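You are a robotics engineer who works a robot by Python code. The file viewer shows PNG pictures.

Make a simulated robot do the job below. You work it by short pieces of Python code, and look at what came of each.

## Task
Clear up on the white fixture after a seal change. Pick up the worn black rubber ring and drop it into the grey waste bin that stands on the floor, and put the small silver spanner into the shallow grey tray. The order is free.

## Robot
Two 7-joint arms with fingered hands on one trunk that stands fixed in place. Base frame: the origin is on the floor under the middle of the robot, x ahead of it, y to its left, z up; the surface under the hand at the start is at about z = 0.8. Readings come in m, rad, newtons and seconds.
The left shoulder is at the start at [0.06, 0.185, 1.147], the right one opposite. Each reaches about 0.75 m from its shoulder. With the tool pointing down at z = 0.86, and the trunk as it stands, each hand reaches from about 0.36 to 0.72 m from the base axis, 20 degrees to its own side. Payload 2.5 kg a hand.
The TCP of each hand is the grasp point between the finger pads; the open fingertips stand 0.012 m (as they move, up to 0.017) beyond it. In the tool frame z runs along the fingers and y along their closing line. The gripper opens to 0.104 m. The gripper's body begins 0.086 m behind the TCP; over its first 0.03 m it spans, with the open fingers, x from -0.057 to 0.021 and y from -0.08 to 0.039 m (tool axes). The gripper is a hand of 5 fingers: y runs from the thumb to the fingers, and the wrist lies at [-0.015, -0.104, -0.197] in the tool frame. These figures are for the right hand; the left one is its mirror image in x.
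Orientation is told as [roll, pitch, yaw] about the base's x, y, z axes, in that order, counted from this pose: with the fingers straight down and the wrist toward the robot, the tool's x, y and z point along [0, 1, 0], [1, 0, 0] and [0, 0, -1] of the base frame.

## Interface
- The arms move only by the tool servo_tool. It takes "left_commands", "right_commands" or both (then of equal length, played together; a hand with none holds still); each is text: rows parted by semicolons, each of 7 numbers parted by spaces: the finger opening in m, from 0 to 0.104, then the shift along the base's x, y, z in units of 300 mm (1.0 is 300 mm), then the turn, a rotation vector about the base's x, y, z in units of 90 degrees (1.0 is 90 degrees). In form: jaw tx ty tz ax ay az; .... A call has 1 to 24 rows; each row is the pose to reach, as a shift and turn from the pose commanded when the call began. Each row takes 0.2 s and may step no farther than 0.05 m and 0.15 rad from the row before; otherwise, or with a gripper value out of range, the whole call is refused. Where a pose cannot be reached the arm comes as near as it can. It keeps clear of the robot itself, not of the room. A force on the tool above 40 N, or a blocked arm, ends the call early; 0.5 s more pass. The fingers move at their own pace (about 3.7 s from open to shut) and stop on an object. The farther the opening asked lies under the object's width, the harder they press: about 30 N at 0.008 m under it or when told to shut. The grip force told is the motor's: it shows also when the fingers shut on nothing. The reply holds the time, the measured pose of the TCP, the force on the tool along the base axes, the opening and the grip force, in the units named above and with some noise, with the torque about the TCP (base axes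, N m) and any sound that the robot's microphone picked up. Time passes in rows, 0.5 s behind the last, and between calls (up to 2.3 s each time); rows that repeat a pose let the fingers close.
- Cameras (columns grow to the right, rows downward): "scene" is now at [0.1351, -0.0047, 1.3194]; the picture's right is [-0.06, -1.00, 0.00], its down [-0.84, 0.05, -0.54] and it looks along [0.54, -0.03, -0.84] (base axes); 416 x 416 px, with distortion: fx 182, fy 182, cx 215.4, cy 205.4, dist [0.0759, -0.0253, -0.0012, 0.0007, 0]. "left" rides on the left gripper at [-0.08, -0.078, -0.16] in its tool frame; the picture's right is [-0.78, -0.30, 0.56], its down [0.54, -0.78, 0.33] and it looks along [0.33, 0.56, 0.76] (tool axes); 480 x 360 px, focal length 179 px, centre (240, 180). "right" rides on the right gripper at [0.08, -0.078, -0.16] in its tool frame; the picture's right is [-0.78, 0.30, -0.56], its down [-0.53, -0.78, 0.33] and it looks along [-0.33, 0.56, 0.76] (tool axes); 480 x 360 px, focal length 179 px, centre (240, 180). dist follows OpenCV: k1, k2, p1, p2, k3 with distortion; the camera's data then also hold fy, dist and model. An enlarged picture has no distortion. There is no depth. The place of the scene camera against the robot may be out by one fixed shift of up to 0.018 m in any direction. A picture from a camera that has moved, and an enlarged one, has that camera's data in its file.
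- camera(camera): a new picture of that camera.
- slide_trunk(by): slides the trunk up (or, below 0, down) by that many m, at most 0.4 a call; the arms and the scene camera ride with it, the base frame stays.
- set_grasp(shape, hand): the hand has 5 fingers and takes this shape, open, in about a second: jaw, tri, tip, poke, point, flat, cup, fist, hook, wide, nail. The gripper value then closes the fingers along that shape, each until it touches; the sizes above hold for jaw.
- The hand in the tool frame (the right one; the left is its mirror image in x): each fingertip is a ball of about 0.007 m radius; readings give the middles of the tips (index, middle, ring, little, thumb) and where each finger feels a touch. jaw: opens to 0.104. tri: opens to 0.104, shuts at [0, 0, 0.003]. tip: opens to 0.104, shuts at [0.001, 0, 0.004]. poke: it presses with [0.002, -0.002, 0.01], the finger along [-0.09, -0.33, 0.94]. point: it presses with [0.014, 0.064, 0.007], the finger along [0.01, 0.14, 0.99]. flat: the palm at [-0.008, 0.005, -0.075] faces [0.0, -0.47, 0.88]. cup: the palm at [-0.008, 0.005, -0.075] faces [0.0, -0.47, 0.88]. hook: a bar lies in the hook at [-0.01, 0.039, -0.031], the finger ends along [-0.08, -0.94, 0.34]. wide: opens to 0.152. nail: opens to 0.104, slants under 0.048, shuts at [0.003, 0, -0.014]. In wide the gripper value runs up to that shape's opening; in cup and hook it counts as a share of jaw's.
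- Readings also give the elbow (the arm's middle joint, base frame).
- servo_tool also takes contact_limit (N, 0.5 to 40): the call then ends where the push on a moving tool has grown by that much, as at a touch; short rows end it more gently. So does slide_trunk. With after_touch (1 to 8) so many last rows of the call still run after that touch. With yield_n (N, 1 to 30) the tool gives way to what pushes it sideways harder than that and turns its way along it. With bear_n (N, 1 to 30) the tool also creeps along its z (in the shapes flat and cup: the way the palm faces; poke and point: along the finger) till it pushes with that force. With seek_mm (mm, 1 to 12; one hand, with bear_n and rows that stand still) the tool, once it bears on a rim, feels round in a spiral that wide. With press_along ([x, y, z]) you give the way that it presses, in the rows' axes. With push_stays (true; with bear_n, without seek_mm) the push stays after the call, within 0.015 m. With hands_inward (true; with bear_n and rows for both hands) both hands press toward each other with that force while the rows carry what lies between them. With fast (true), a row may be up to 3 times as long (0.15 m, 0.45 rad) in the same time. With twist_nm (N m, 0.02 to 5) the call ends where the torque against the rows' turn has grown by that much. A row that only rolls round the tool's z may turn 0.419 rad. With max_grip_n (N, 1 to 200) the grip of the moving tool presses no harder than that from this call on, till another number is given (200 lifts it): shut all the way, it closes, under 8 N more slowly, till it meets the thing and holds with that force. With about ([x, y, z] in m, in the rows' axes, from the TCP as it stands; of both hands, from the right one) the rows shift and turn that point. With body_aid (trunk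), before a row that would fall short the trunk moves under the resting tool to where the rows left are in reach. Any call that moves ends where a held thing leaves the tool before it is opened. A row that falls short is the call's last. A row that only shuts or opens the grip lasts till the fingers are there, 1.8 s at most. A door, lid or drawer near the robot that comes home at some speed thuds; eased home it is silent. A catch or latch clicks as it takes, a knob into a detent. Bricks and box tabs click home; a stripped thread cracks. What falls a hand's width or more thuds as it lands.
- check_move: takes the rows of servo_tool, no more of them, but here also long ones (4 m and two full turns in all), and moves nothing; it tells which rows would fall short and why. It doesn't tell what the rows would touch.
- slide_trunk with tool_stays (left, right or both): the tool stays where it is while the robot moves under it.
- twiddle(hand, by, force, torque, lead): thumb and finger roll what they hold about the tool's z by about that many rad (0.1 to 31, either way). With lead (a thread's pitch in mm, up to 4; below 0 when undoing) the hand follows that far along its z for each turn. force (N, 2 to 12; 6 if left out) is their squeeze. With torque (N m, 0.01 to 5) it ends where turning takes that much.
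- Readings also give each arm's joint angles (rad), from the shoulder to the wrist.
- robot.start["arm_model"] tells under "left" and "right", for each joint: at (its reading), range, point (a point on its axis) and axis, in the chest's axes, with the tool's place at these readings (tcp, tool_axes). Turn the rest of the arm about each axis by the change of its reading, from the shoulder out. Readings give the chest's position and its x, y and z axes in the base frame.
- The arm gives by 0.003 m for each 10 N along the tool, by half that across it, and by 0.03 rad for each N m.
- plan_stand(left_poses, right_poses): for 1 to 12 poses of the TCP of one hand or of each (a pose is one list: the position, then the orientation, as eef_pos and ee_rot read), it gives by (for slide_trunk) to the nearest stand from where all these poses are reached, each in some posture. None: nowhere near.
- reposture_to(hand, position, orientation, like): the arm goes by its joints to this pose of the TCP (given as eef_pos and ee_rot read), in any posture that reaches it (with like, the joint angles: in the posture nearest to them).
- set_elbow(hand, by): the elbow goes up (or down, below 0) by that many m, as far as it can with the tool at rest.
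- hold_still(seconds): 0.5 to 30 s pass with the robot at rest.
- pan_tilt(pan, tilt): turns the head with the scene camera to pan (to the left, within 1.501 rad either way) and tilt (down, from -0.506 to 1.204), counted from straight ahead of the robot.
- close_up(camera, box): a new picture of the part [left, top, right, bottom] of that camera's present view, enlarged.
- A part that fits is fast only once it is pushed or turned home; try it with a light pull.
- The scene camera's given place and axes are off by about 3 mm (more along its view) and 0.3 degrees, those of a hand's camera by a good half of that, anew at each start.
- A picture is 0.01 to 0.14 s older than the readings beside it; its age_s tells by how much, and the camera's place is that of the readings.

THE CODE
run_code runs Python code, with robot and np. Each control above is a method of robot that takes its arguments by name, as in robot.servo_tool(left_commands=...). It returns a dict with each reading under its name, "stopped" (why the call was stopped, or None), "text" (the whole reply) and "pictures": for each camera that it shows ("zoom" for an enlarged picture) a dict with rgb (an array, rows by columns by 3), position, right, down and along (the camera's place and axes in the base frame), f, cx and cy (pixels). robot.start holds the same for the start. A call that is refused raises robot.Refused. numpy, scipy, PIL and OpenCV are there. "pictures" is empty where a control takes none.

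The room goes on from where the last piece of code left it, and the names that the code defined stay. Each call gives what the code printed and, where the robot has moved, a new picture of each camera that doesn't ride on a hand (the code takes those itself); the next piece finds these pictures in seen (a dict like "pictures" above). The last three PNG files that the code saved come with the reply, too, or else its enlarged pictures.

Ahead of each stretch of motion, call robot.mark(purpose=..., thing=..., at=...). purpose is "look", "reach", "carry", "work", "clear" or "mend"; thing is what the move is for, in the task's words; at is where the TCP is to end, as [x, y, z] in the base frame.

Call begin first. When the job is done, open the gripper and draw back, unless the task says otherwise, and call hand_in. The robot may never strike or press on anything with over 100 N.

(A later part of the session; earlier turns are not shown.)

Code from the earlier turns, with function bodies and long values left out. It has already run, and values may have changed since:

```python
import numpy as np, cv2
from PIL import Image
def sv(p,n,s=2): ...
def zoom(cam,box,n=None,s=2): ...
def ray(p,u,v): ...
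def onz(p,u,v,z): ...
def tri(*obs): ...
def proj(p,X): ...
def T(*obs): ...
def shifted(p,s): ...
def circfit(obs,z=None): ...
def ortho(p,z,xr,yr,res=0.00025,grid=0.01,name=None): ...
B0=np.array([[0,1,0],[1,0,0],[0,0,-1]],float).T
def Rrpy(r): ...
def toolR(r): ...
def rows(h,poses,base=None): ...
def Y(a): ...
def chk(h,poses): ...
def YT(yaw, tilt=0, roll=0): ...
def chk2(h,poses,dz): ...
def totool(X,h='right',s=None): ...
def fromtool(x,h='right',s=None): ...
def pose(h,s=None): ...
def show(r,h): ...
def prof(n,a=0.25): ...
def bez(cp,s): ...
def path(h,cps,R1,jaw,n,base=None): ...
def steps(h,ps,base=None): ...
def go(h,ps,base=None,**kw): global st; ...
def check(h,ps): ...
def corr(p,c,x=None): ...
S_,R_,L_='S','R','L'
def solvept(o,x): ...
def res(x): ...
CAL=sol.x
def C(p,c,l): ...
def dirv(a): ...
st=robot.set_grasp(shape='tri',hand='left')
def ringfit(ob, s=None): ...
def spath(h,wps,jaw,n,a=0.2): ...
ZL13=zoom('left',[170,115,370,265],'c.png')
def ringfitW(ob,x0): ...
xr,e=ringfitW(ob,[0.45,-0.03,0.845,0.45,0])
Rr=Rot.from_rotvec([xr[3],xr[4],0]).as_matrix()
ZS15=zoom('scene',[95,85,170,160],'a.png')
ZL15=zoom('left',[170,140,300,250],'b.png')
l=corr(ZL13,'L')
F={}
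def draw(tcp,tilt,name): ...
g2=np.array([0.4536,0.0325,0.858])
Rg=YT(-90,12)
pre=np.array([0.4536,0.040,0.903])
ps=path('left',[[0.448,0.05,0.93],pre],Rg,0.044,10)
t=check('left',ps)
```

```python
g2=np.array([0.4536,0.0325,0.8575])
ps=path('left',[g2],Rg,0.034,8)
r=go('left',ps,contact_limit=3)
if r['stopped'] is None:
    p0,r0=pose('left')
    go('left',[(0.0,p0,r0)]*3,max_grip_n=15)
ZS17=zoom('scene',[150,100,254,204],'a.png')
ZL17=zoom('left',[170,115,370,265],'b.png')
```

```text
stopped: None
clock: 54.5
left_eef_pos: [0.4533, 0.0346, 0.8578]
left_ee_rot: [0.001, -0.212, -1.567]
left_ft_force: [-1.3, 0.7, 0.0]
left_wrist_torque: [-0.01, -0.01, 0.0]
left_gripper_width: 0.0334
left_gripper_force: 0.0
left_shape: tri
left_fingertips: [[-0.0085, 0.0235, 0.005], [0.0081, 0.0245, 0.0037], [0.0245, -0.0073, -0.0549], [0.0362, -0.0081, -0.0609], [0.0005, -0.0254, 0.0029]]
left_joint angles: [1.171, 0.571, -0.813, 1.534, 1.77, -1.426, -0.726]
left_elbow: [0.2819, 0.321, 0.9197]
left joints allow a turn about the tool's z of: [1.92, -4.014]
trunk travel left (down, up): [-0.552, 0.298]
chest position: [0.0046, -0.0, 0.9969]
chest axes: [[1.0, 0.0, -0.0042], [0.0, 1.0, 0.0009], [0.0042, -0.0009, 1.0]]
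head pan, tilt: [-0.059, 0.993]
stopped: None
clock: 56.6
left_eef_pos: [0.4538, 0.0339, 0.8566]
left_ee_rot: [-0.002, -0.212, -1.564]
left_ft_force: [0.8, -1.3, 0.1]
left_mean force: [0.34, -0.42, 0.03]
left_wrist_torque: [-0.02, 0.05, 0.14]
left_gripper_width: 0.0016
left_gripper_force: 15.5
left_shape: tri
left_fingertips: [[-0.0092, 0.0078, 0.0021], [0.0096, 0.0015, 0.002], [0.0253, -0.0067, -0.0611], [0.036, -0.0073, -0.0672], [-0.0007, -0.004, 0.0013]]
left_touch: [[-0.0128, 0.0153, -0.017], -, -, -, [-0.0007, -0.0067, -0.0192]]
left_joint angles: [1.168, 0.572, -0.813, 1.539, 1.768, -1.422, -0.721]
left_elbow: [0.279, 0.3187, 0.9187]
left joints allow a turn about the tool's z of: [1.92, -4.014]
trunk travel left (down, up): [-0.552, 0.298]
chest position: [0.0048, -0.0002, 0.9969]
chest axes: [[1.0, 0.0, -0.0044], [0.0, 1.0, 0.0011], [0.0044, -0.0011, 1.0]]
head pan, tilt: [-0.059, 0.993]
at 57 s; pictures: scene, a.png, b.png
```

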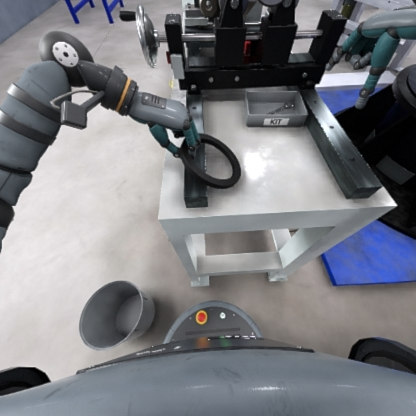

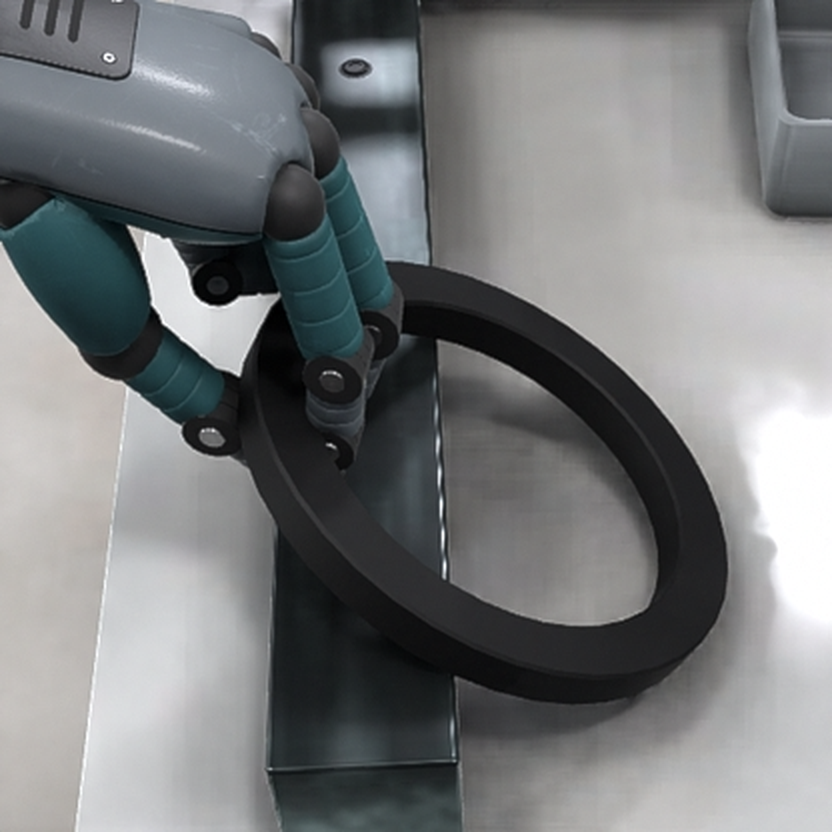

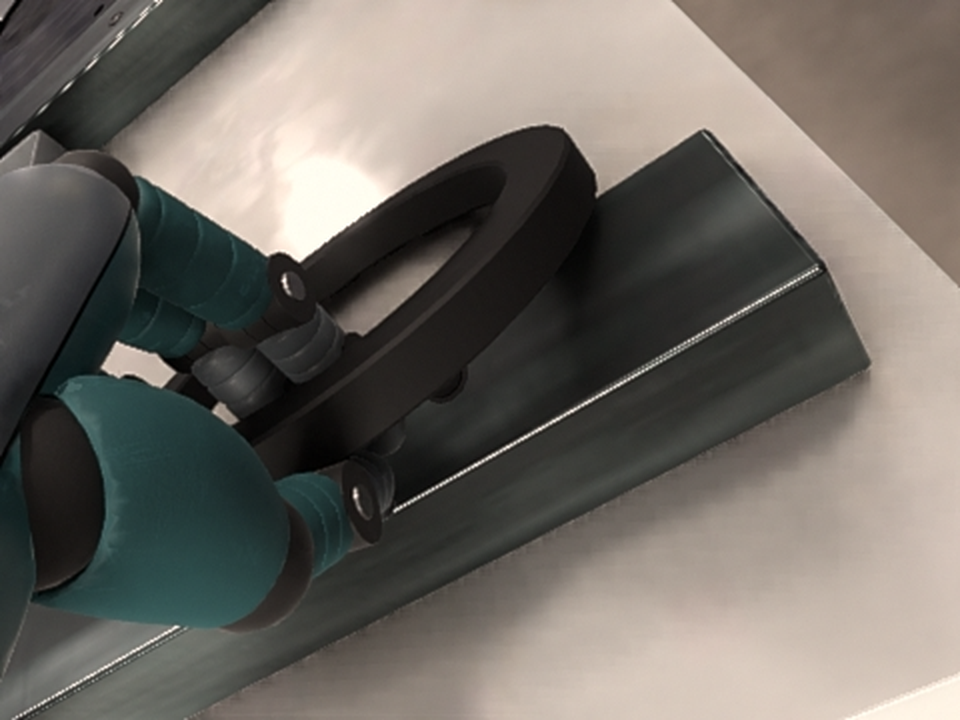

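```python
robot.mark(purpose='carry',thing='worn black rubber ring',at=[0.19,0.39,0.36])
p0,r0=pose('left')
ps=path('left',[p0+[0,-0.03,0.06],[0.4536,0.01,0.975]],YT(-85,-3),0.0,12)
t=check('left',ps)
if 'every row' in t: go('left',ps)
ZS18=zoom('scene',[140,60,280,200],'a.png')
ZL18=zoom('left',[170,115,370,265],'b.png')
```

```text
every row is in reach
left fingertips at the last pose, as now bent (base frame): [[0.445, 0.001, 0.971], [0.462, 0.009, 0.973], [0.478, 0.015, 1.036], [0.489, 0.016, 1.042], [0.452, 0.014, 0.974]] [np.float64(0.014125512239276428), 0.030702383032331054]
stopped: None
clock: 59.5
left_eef_pos: [0.4541, 0.0101, 0.9753]
left_ee_rot: [0.001, 0.059, -1.488]
left_ft_force: [-0.1, 0.2, -2.0]
left_wrist_torque: [0.04, -0.01, -0.02]
left_gripper_width: 0.0007
left_gripper_force: 15.5
left_shape: tri
left_fingertips: [[-0.0089, 0.0064, 0.003], [0.009, 0.0025, 0.0016], [0.0245, -0.0045, -0.0656], [0.037, -0.0058, -0.0708], [-0.0004, -0.0019, 0.0006]]
left_touch: [[-0.011, 0.0109, -0.0155], [0.0094, 0.014, -0.0138], -, -, -]
left_joint angles: [1.635, 0.33, -0.922, 1.295, 1.723, -1.705, -0.433]
left_elbow: [0.318, 0.2556, 1.0247]
left joints allow a turn about the tool's z of: [0.698, -2.793]
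trunk travel left (down, up): [-0.552, 0.298]
chest position: [0.0049, -0.0005, 0.997]
chest axes: [[1.0, 0.0, -0.0045], [0.0, 1.0, 0.0014], [0.0045, -0.0014, 1.0]]
head pan, tilt: [-0.059, 0.993]
at 59 s; pictures: scene, a.png, b.png
```

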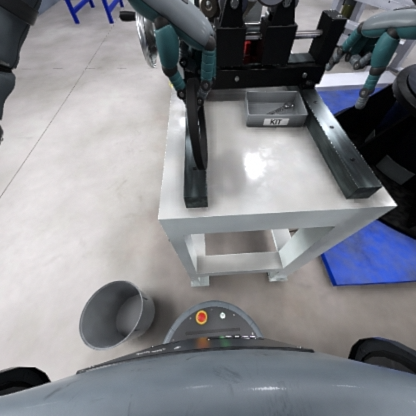

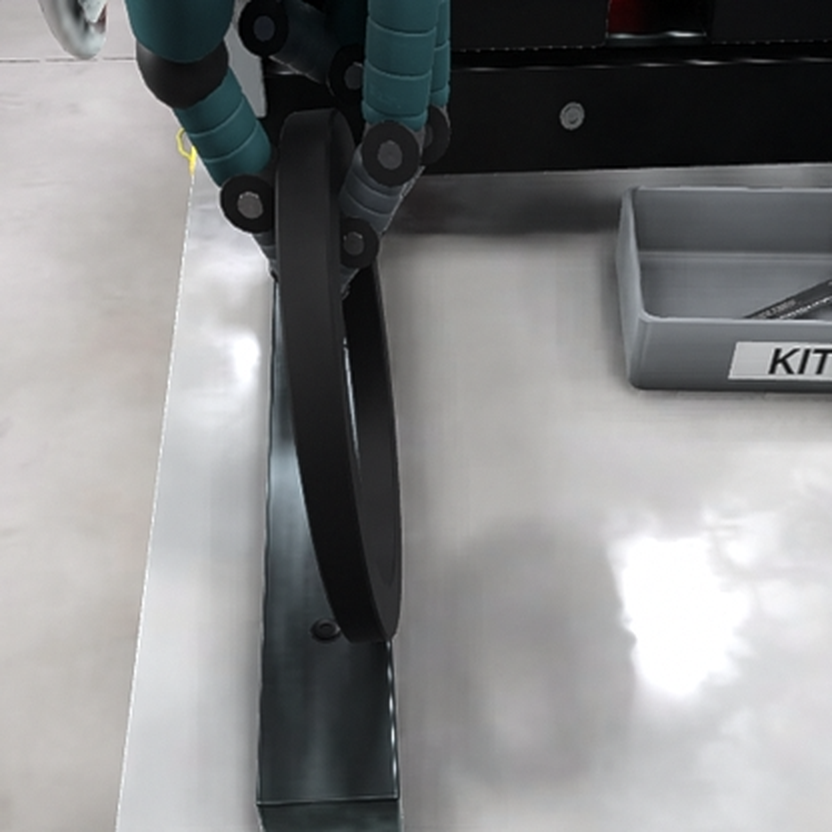

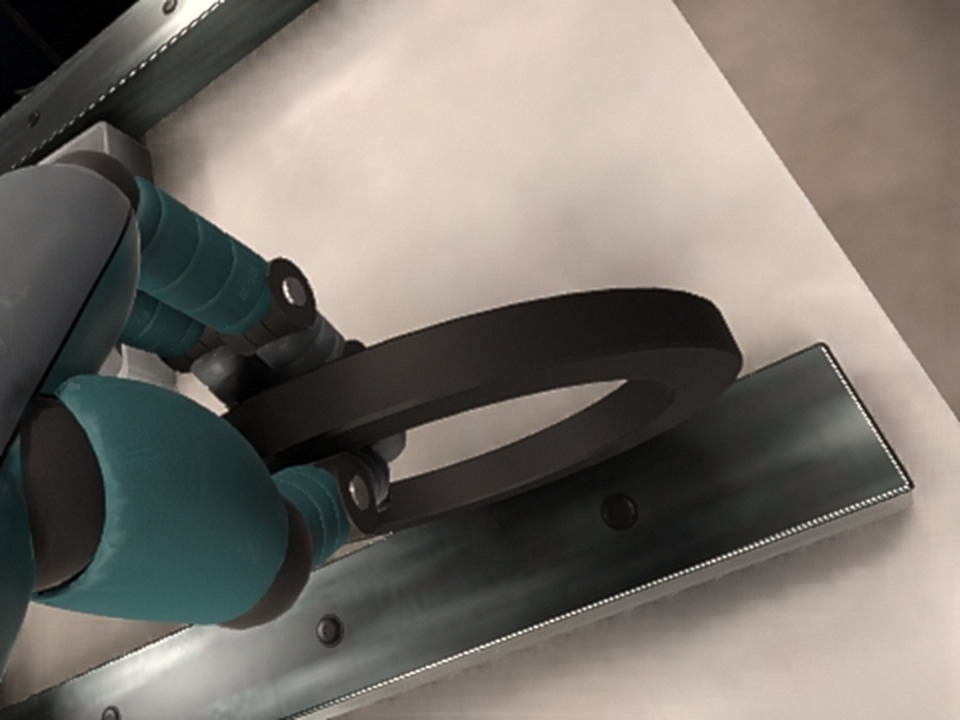

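```python
yb=20
bp=np.r_[0.206,0.405,0.35]-0.010*dirv(yb)
ps=spath('left',[[0.456,0.06,0.993,-78,-2],[0.455,0.20,0.985,-55,0],[0.415,0.33,0.895,-28,0],[0.325,0.388,0.73,-4,0],[0.21,0.401,0.475,yb,0]],0.0,24,0.22)
t=check('left',ps)
t2=check('left',ps[1::2]+[(0,bp+[0.0,0,0.06],Y(yb)),(0,bp,Y(yb))])
if 'every row' in t and 'every row' in t2:
    robot.mark(purpose='carry',thing='worn black rubber ring',at=bp.tolist())
    go('left',ps)
    L19=robot.camera(camera='left')['pictures']['left'];sv(L19,'a.png')
    ZS19=zoom('scene',[10,230,180,400],'b.png')
```

```text
every row is in reach
left fingertips at the last pose, as now bent (base frame): [[0.218, 0.395, 0.471], [0.209, 0.41, 0.473], [0.197, 0.423, 0.541], [0.191, 0.433, 0.545], [0.208, 0.399, 0.473]] [np.float64(0.04561550144630942), 0.13470129143638637]
every row is in reach
left fingertips at the last pose, as now bent (base frame): [[0.204, 0.396, 0.346], [0.195, 0.411, 0.348], [0.183, 0.423, 0.416], [0.177, 0.434, 0.42], [0.194, 0.4, 0.348]] [np.float64(0.09083439169661976), 0.269169861245058]
stopped: None
clock: 65.5
left_eef_pos: [0.208, 0.4005, 0.4748]
left_ee_rot: [0.002, 0.001, 0.347]
left_ft_force: [0.4, 0.0, -2.2]
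left_wrist_torque: [-0.01, 0.01, 0.02]
left_gripper_width: 0.0001
left_gripper_force: 15.1
left_shape: tri
left_fingertips: [[-0.0094, 0.0063, 0.0034], [0.0074, 0.0024, 0.0009], [0.0245, -0.0045, -0.0656], [0.037, -0.0058, -0.0708], [-0.0025, -0.002, 0.0011]]
left_touch: [[-0.0108, 0.0103, -0.0155], [0.0067, 0.0128, -0.0127], -, -, -]
left_joint angles: [0.777, 1.274, -2.36, 1.681, -0.737, -0.848, 2.77]
left_elbow: [0.1132, 0.4403, 0.9182]
left joints allow a turn about the tool's z of: [0.524, -4.363]
trunk travel left (down, up): [-0.552, 0.298]
chest position: [0.0032, 0.001, 0.9954]
chest axes: [[1.0, 0.0, -0.0027], [0.0, 1.0, -0.0004], [0.0027, 0.0004, 1.0]]
head pan, tilt: [-0.059, 0.993]
at 66 s; pictures: scene, a.png, b.png
```

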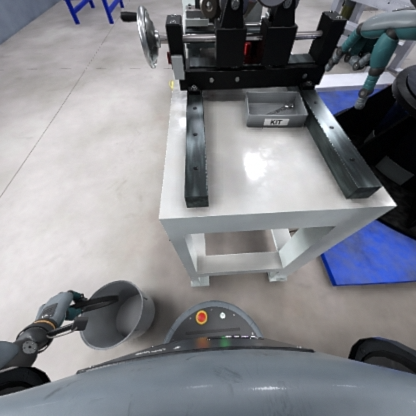

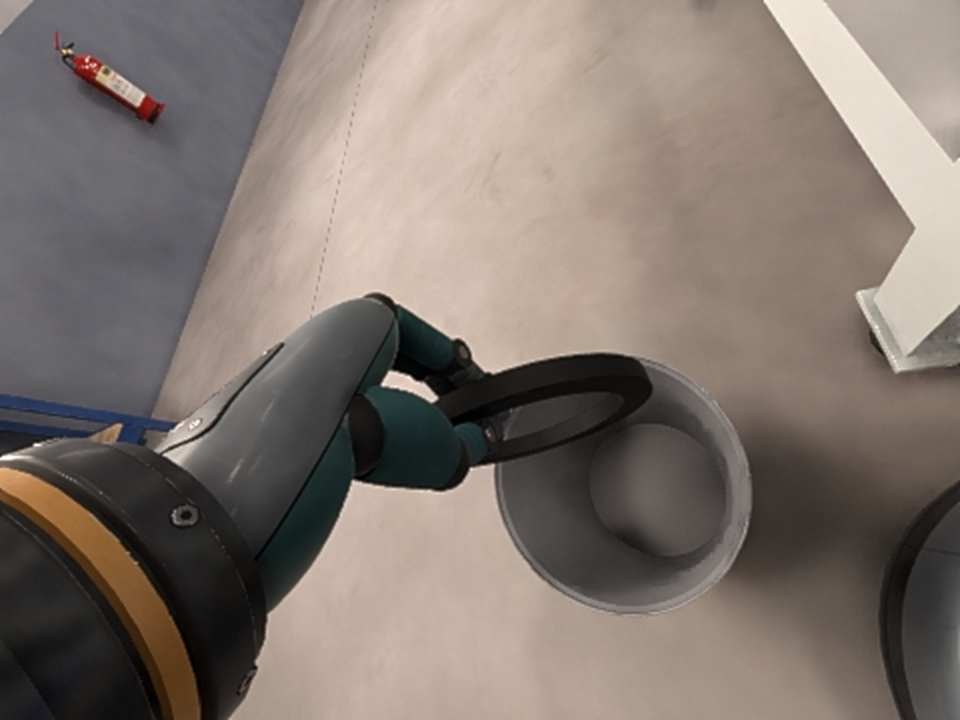

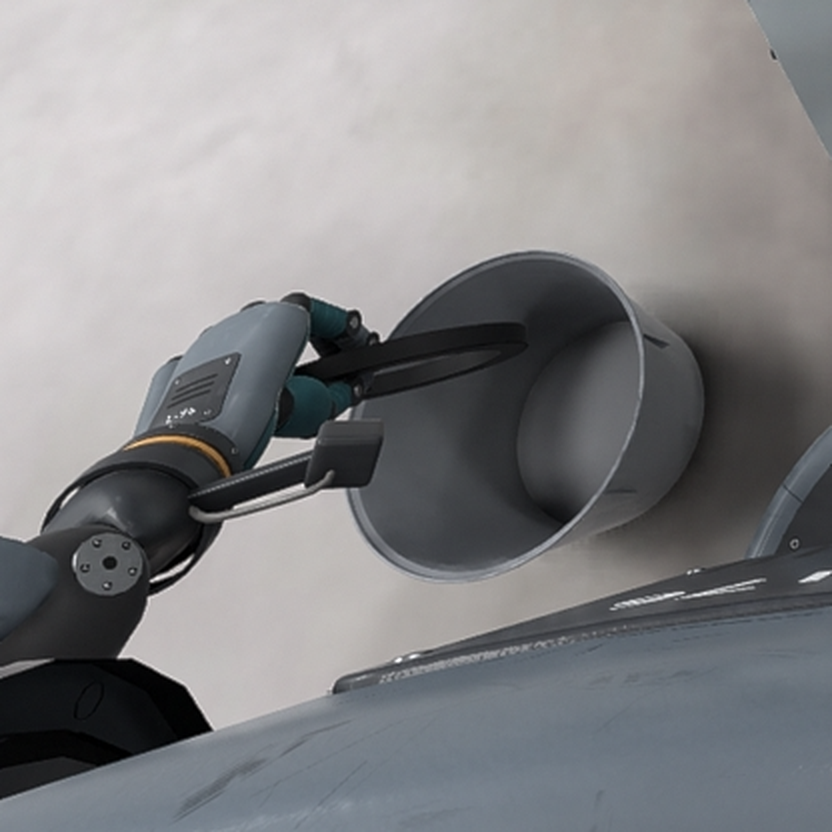

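```python
rim=C(L19,'L',[(752,495),(630,616),(496,485),(530,566),(705,389),(715,582)])+C(ZS19,'S',[(530,251),(644,380),(460,584),(420,301),(600,497)])
b,e=circfit(rim);print(b,e)
for yb,z in ((20,0.34),(20,0.32),(28,0.32),(30,0.31)):
    bp=np.r_[b[:2],z]-0.008*dirv(yb)
    ps=path('left',[np.r_[bp[:2],0.41],bp],Y(yb),0.0,8);print(yb,z);check('left',ps)
```

```text
[0.2069 0.4016 0.1185 0.2713] 0.002971347340167435
20 0.34
every row is in reach
left fingertips at the last pose, as now bent (base frame): [[0.209, 0.393, 0.336], [0.2, 0.407, 0.339], [0.188, 0.421, 0.406], [0.182, 0.432, 0.41], [0.199, 0.396, 0.339]] [np.float64(0.02291174214084794), 0.0005074956885349562]
20 0.32
every row is in reach
left fingertips at the last pose, as now bent (base frame): [[0.209, 0.393, 0.316], [0.2, 0.407, 0.319], [0.188, 0.421, 0.386], [0.182, 0.432, 0.39], [0.199, 0.396, 0.319]] [np.float64(0.027909638620532244), 0.0005074956885349562]
28 0.32
every row is in reach
left fingertips at the last pose, as now bent (base frame): [[0.211, 0.393, 0.316], [0.199, 0.406, 0.319], [0.185, 0.418, 0.386], [0.178, 0.428, 0.39], [0.2, 0.395, 0.319]] [np.float64(0.027909225171821758), 0.023618467280927237]
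30 0.31
every row is in reach
left fingertips at the last pose, as now bent (base frame): [[0.211, 0.393, 0.306], [0.199, 0.406, 0.309], [0.185, 0.417, 0.376], [0.177, 0.427, 0.38], [0.2, 0.395, 0.309]] [np.float64(0.03040836894442739), 0.029435649087195585]
at 66 s; pictures: scene
```

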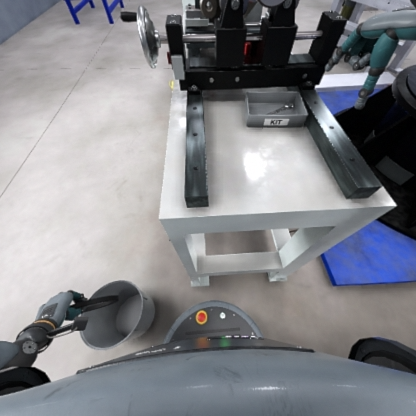

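```python
yb=26;bp=np.r_[b[:2],0.325]-0.008*dirv(yb)
robot.mark(purpose='carry',thing='worn black rubber ring',at=bp.tolist())
ps=path('left',[np.r_[bp[:2],0.41],bp],Y(yb),0.0,8)
r=go('left',ps)
p0,r0=pose('left')
if r['stopped'] is None and np.linalg.norm(p0-bp)<0.015:
    robot.mark(purpose='clear',thing='worn black rubber ring',at=bp.tolist())
    go('left',[(0.05,p0,r0)])
L20=robot.camera(camera='left')['pictures']['left'];sv(L20,'a.png')
ZS20=zoom('scene',[40,260,170,390],'b.png')
```

```text
stopped: None
clock: 68.4
left_eef_pos: [0.2015, 0.3984, 0.3254]
left_ee_rot: [0.0, -0.006, 0.457]
left_ft_force: [0.0, 0.4, -1.4]
left_wrist_torque: [-0.03, 0.03, 0.03]
left_gripper_width: 0.0001
left_gripper_force: 15.6
left_shape: tri
left_fingertips: [[-0.01, 0.0067, 0.0041], [0.009, 0.0009, -0.0006], [0.0245, -0.0045, -0.0656], [0.037, -0.0058, -0.0708], [-0.0019, 0.0001, 0.0003]]
left_touch: [[-0.0115, 0.0098, -0.0152], [0.0093, 0.0124, -0.0137], -, -, -]
left_joint angles: [-0.073, 0.644, -1.08, 0.648, -1.414, -0.438, 3.033]
left_elbow: [0.0532, 0.3326, 0.7694]
left joints allow a turn about the tool's z of: [0.0, -1.745]
trunk travel left (down, up): [-0.552, 0.298]
chest position: [0.003, 0.0007, 0.9956]
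chest axes: [[1.0, 0.0, -0.0025], [0.0, 1.0, -0.0001], [0.0025, 0.0001, 1.0]]
head pan, tilt: [-0.059, 0.993]
stopped: None
clock: 71.1
left_eef_pos: [0.1996, 0.3994, 0.3241]
left_ee_rot: [0.002, -0.004, 0.458]
left_ft_force: [0.4, 0.1, -0.8]
left_mean force: [0.12, 0.16, -0.76]
left_wrist_torque: [0.0, -0.03, -0.01]
left_gripper_width: 0.0503
left_gripper_force: 0.0
left_shape: tri
left_fingertips: [[-0.0087, 0.0321, 0.0038], [0.0093, 0.0335, 0.0043], [0.0255, -0.007, -0.0562], [0.0359, -0.0074, -0.0616], [-0.0002, -0.033, 0.0032]]
left_joint angles: [-0.082, 0.642, -1.061, 0.648, -1.424, -0.435, 3.032]
left_elbow: [0.0533, 0.3311, 0.7695]
left joints allow a turn about the tool's z of: [0.0, -1.745]
trunk travel left (down, up): [-0.552, 0.298]
chest position: [0.0029, 0.0005, 0.9956]
chest axes: [[1.0, 0.0, -0.0024], [0.0, 1.0, 0.0001], [0.0024, -0.0001, 1.0]]
head pan, tilt: [-0.059, 0.993]
heard: thud
at 71 s; pictures: scene, a.png, b.png
```

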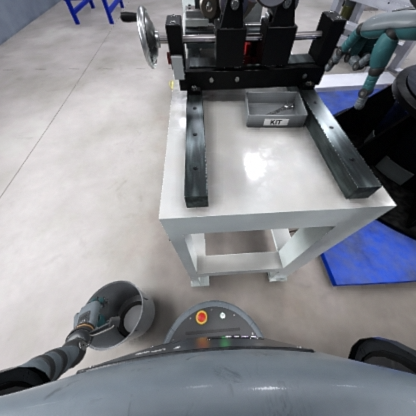

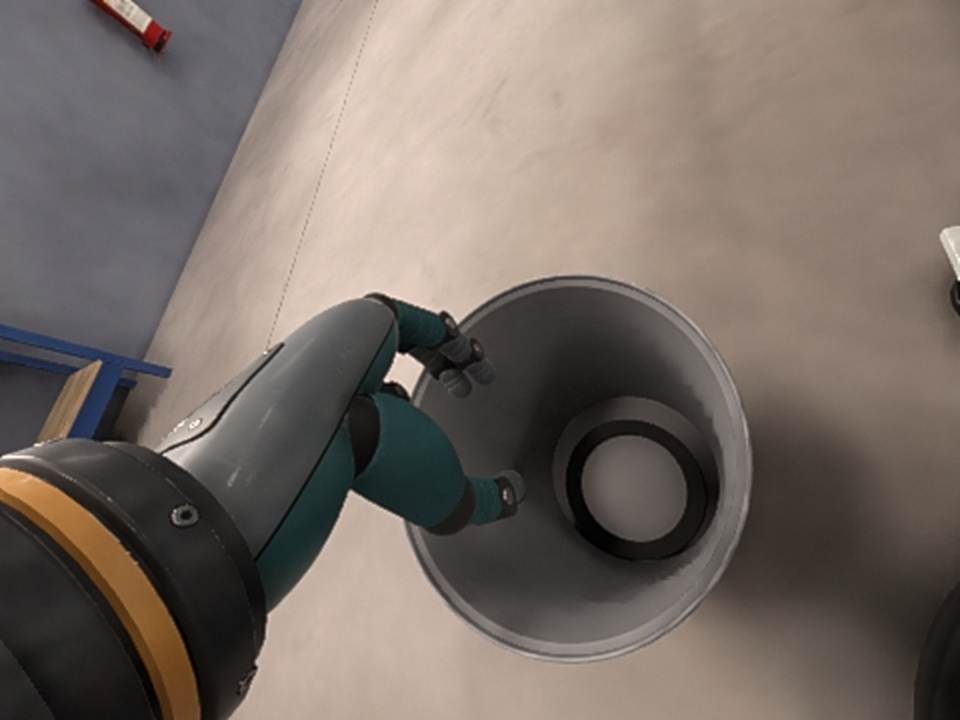

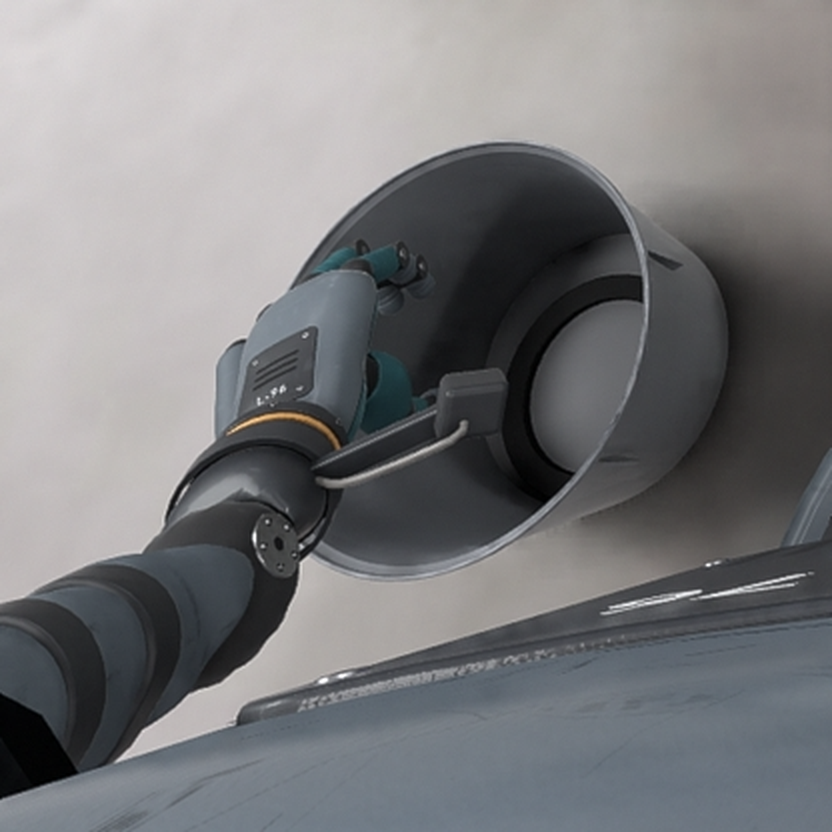

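```python
end=np.array([0.28,0.39,0.58])
robot.mark(purpose='clear',thing='worn black rubber ring',at=end.tolist())
p0,r0=pose('left')
ps=path('left',[p0+[0.01,0,0.13],end],Y(26),0.104,11)
t=check('left',ps)
if 'every row' in t: go('left',ps,max_grip_n=200)
Za=zoom('scene',[70,268,165,363],'a.png')
Zb=zoom('right',[140,110,270,215],'b.png')
Zc=zoom('scene',[235,70,325,160],'c.png')
print(st['right_gripper_width'],st['right_eef_pos'])
```

```text
every row is in reach
left fingertips at the last pose, as now bent (base frame): [[0.314, 0.395, 0.577], [0.307, 0.411, 0.577], [0.264, 0.408, 0.637], [0.258, 0.418, 0.643], [0.252, 0.374, 0.578]] [np.float64(0.03356874343246), 0.0007451815323284463]
stopped: None
clock: 73.7
left_eef_pos: [0.2816, 0.3907, 0.5818]
left_ee_rot: [-0.004, 0.0, 0.453]
left_ft_force: [0.6, 1.1, -0.1]
left_wrist_torque: [0.02, 0.0, 0.01]
left_gripper_width: 0.0972
left_gripper_force: 0.0
left_shape: tri
left_fingertips: [[-0.0094, 0.0558, 0.0036], [0.0089, 0.0591, 0.0038], [0.0255, -0.007, -0.0562], [0.0359, -0.0074, -0.0616], [-0.0001, -0.0602, 0.001]]
left_joint angles: [-0.264, 1.606, -0.826, 2.066, -0.159, -0.744, 2.114]
left_elbow: [0.0713, 0.4543, 0.9862]
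left joints allow a turn about the tool's z of: [0.524, -2.094]
trunk travel left (down, up): [-0.552, 0.298]
chest position: [0.0032, 0.0009, 0.9956]
chest axes: [[1.0, 0.0, -0.0027], [0.0, 1.0, -0.0003], [0.0027, 0.0003, 1.0]]
head pan, tilt: [-0.059, 0.993]
0.0983 [0.5412, -0.3069, 0.9521]
at 77 s; pictures: scene, a.png, b.png, c.png
```

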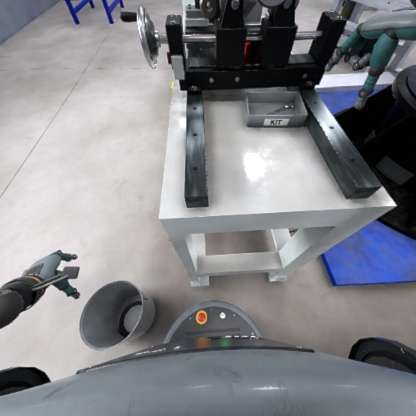

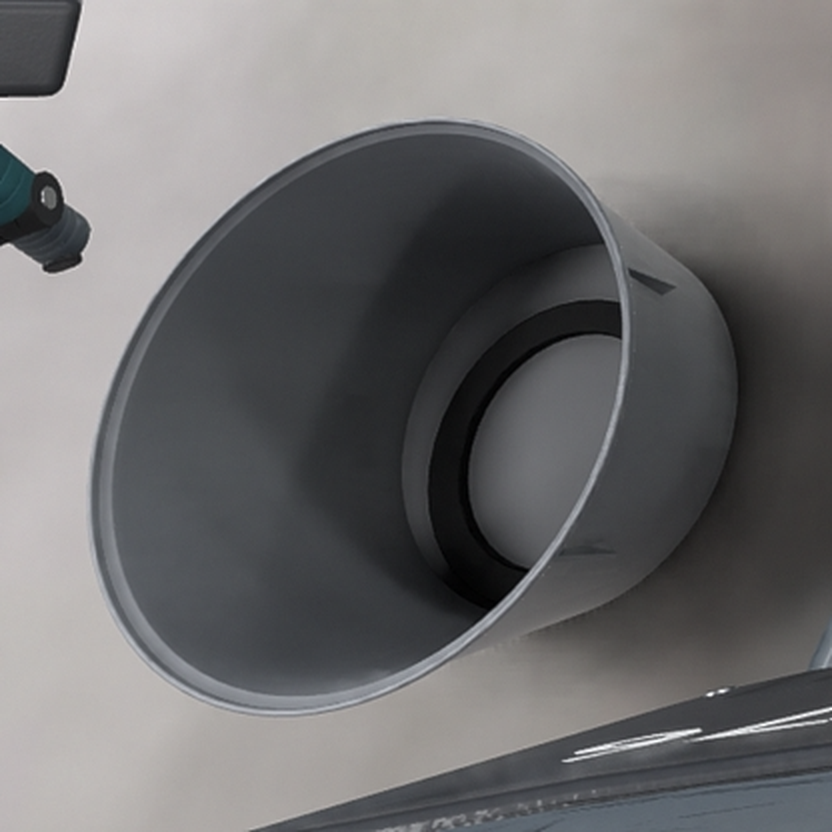

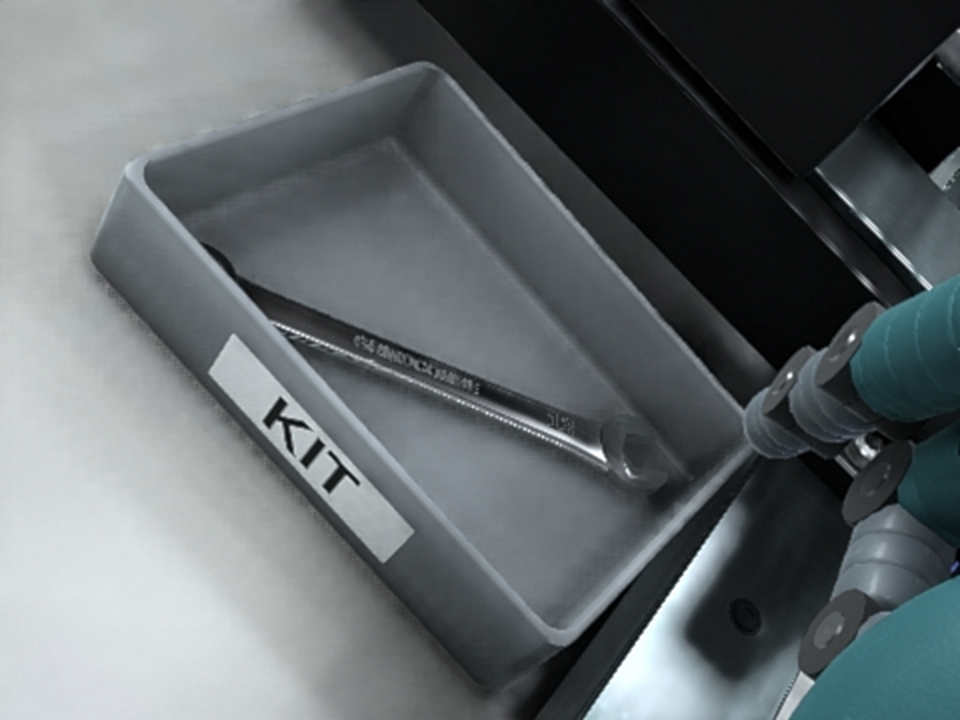

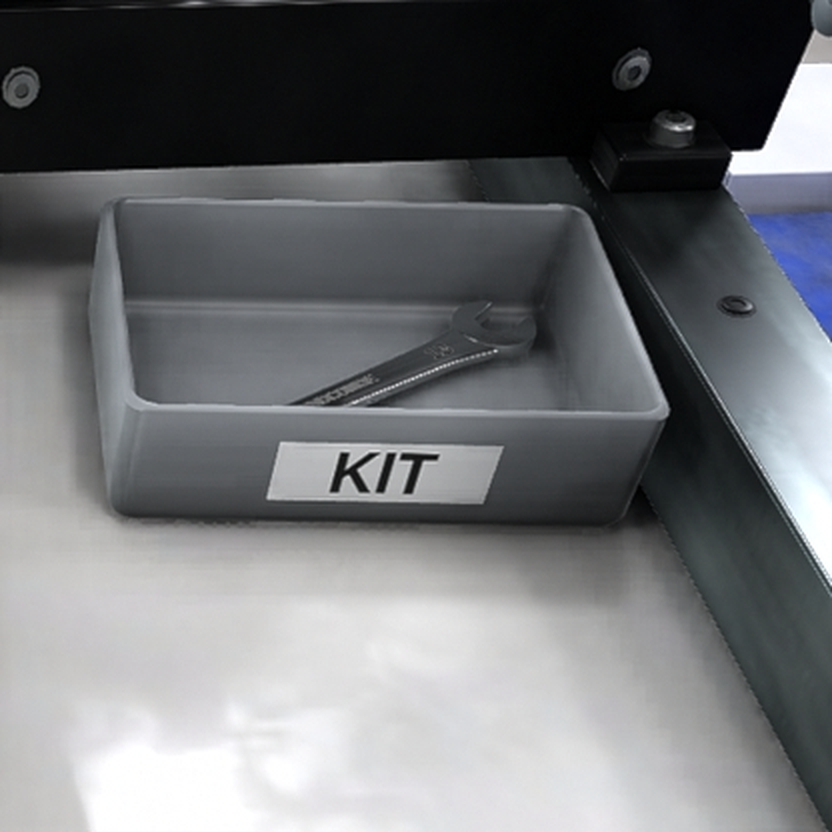

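Request:
hand_in()

```text
Handed in.
```

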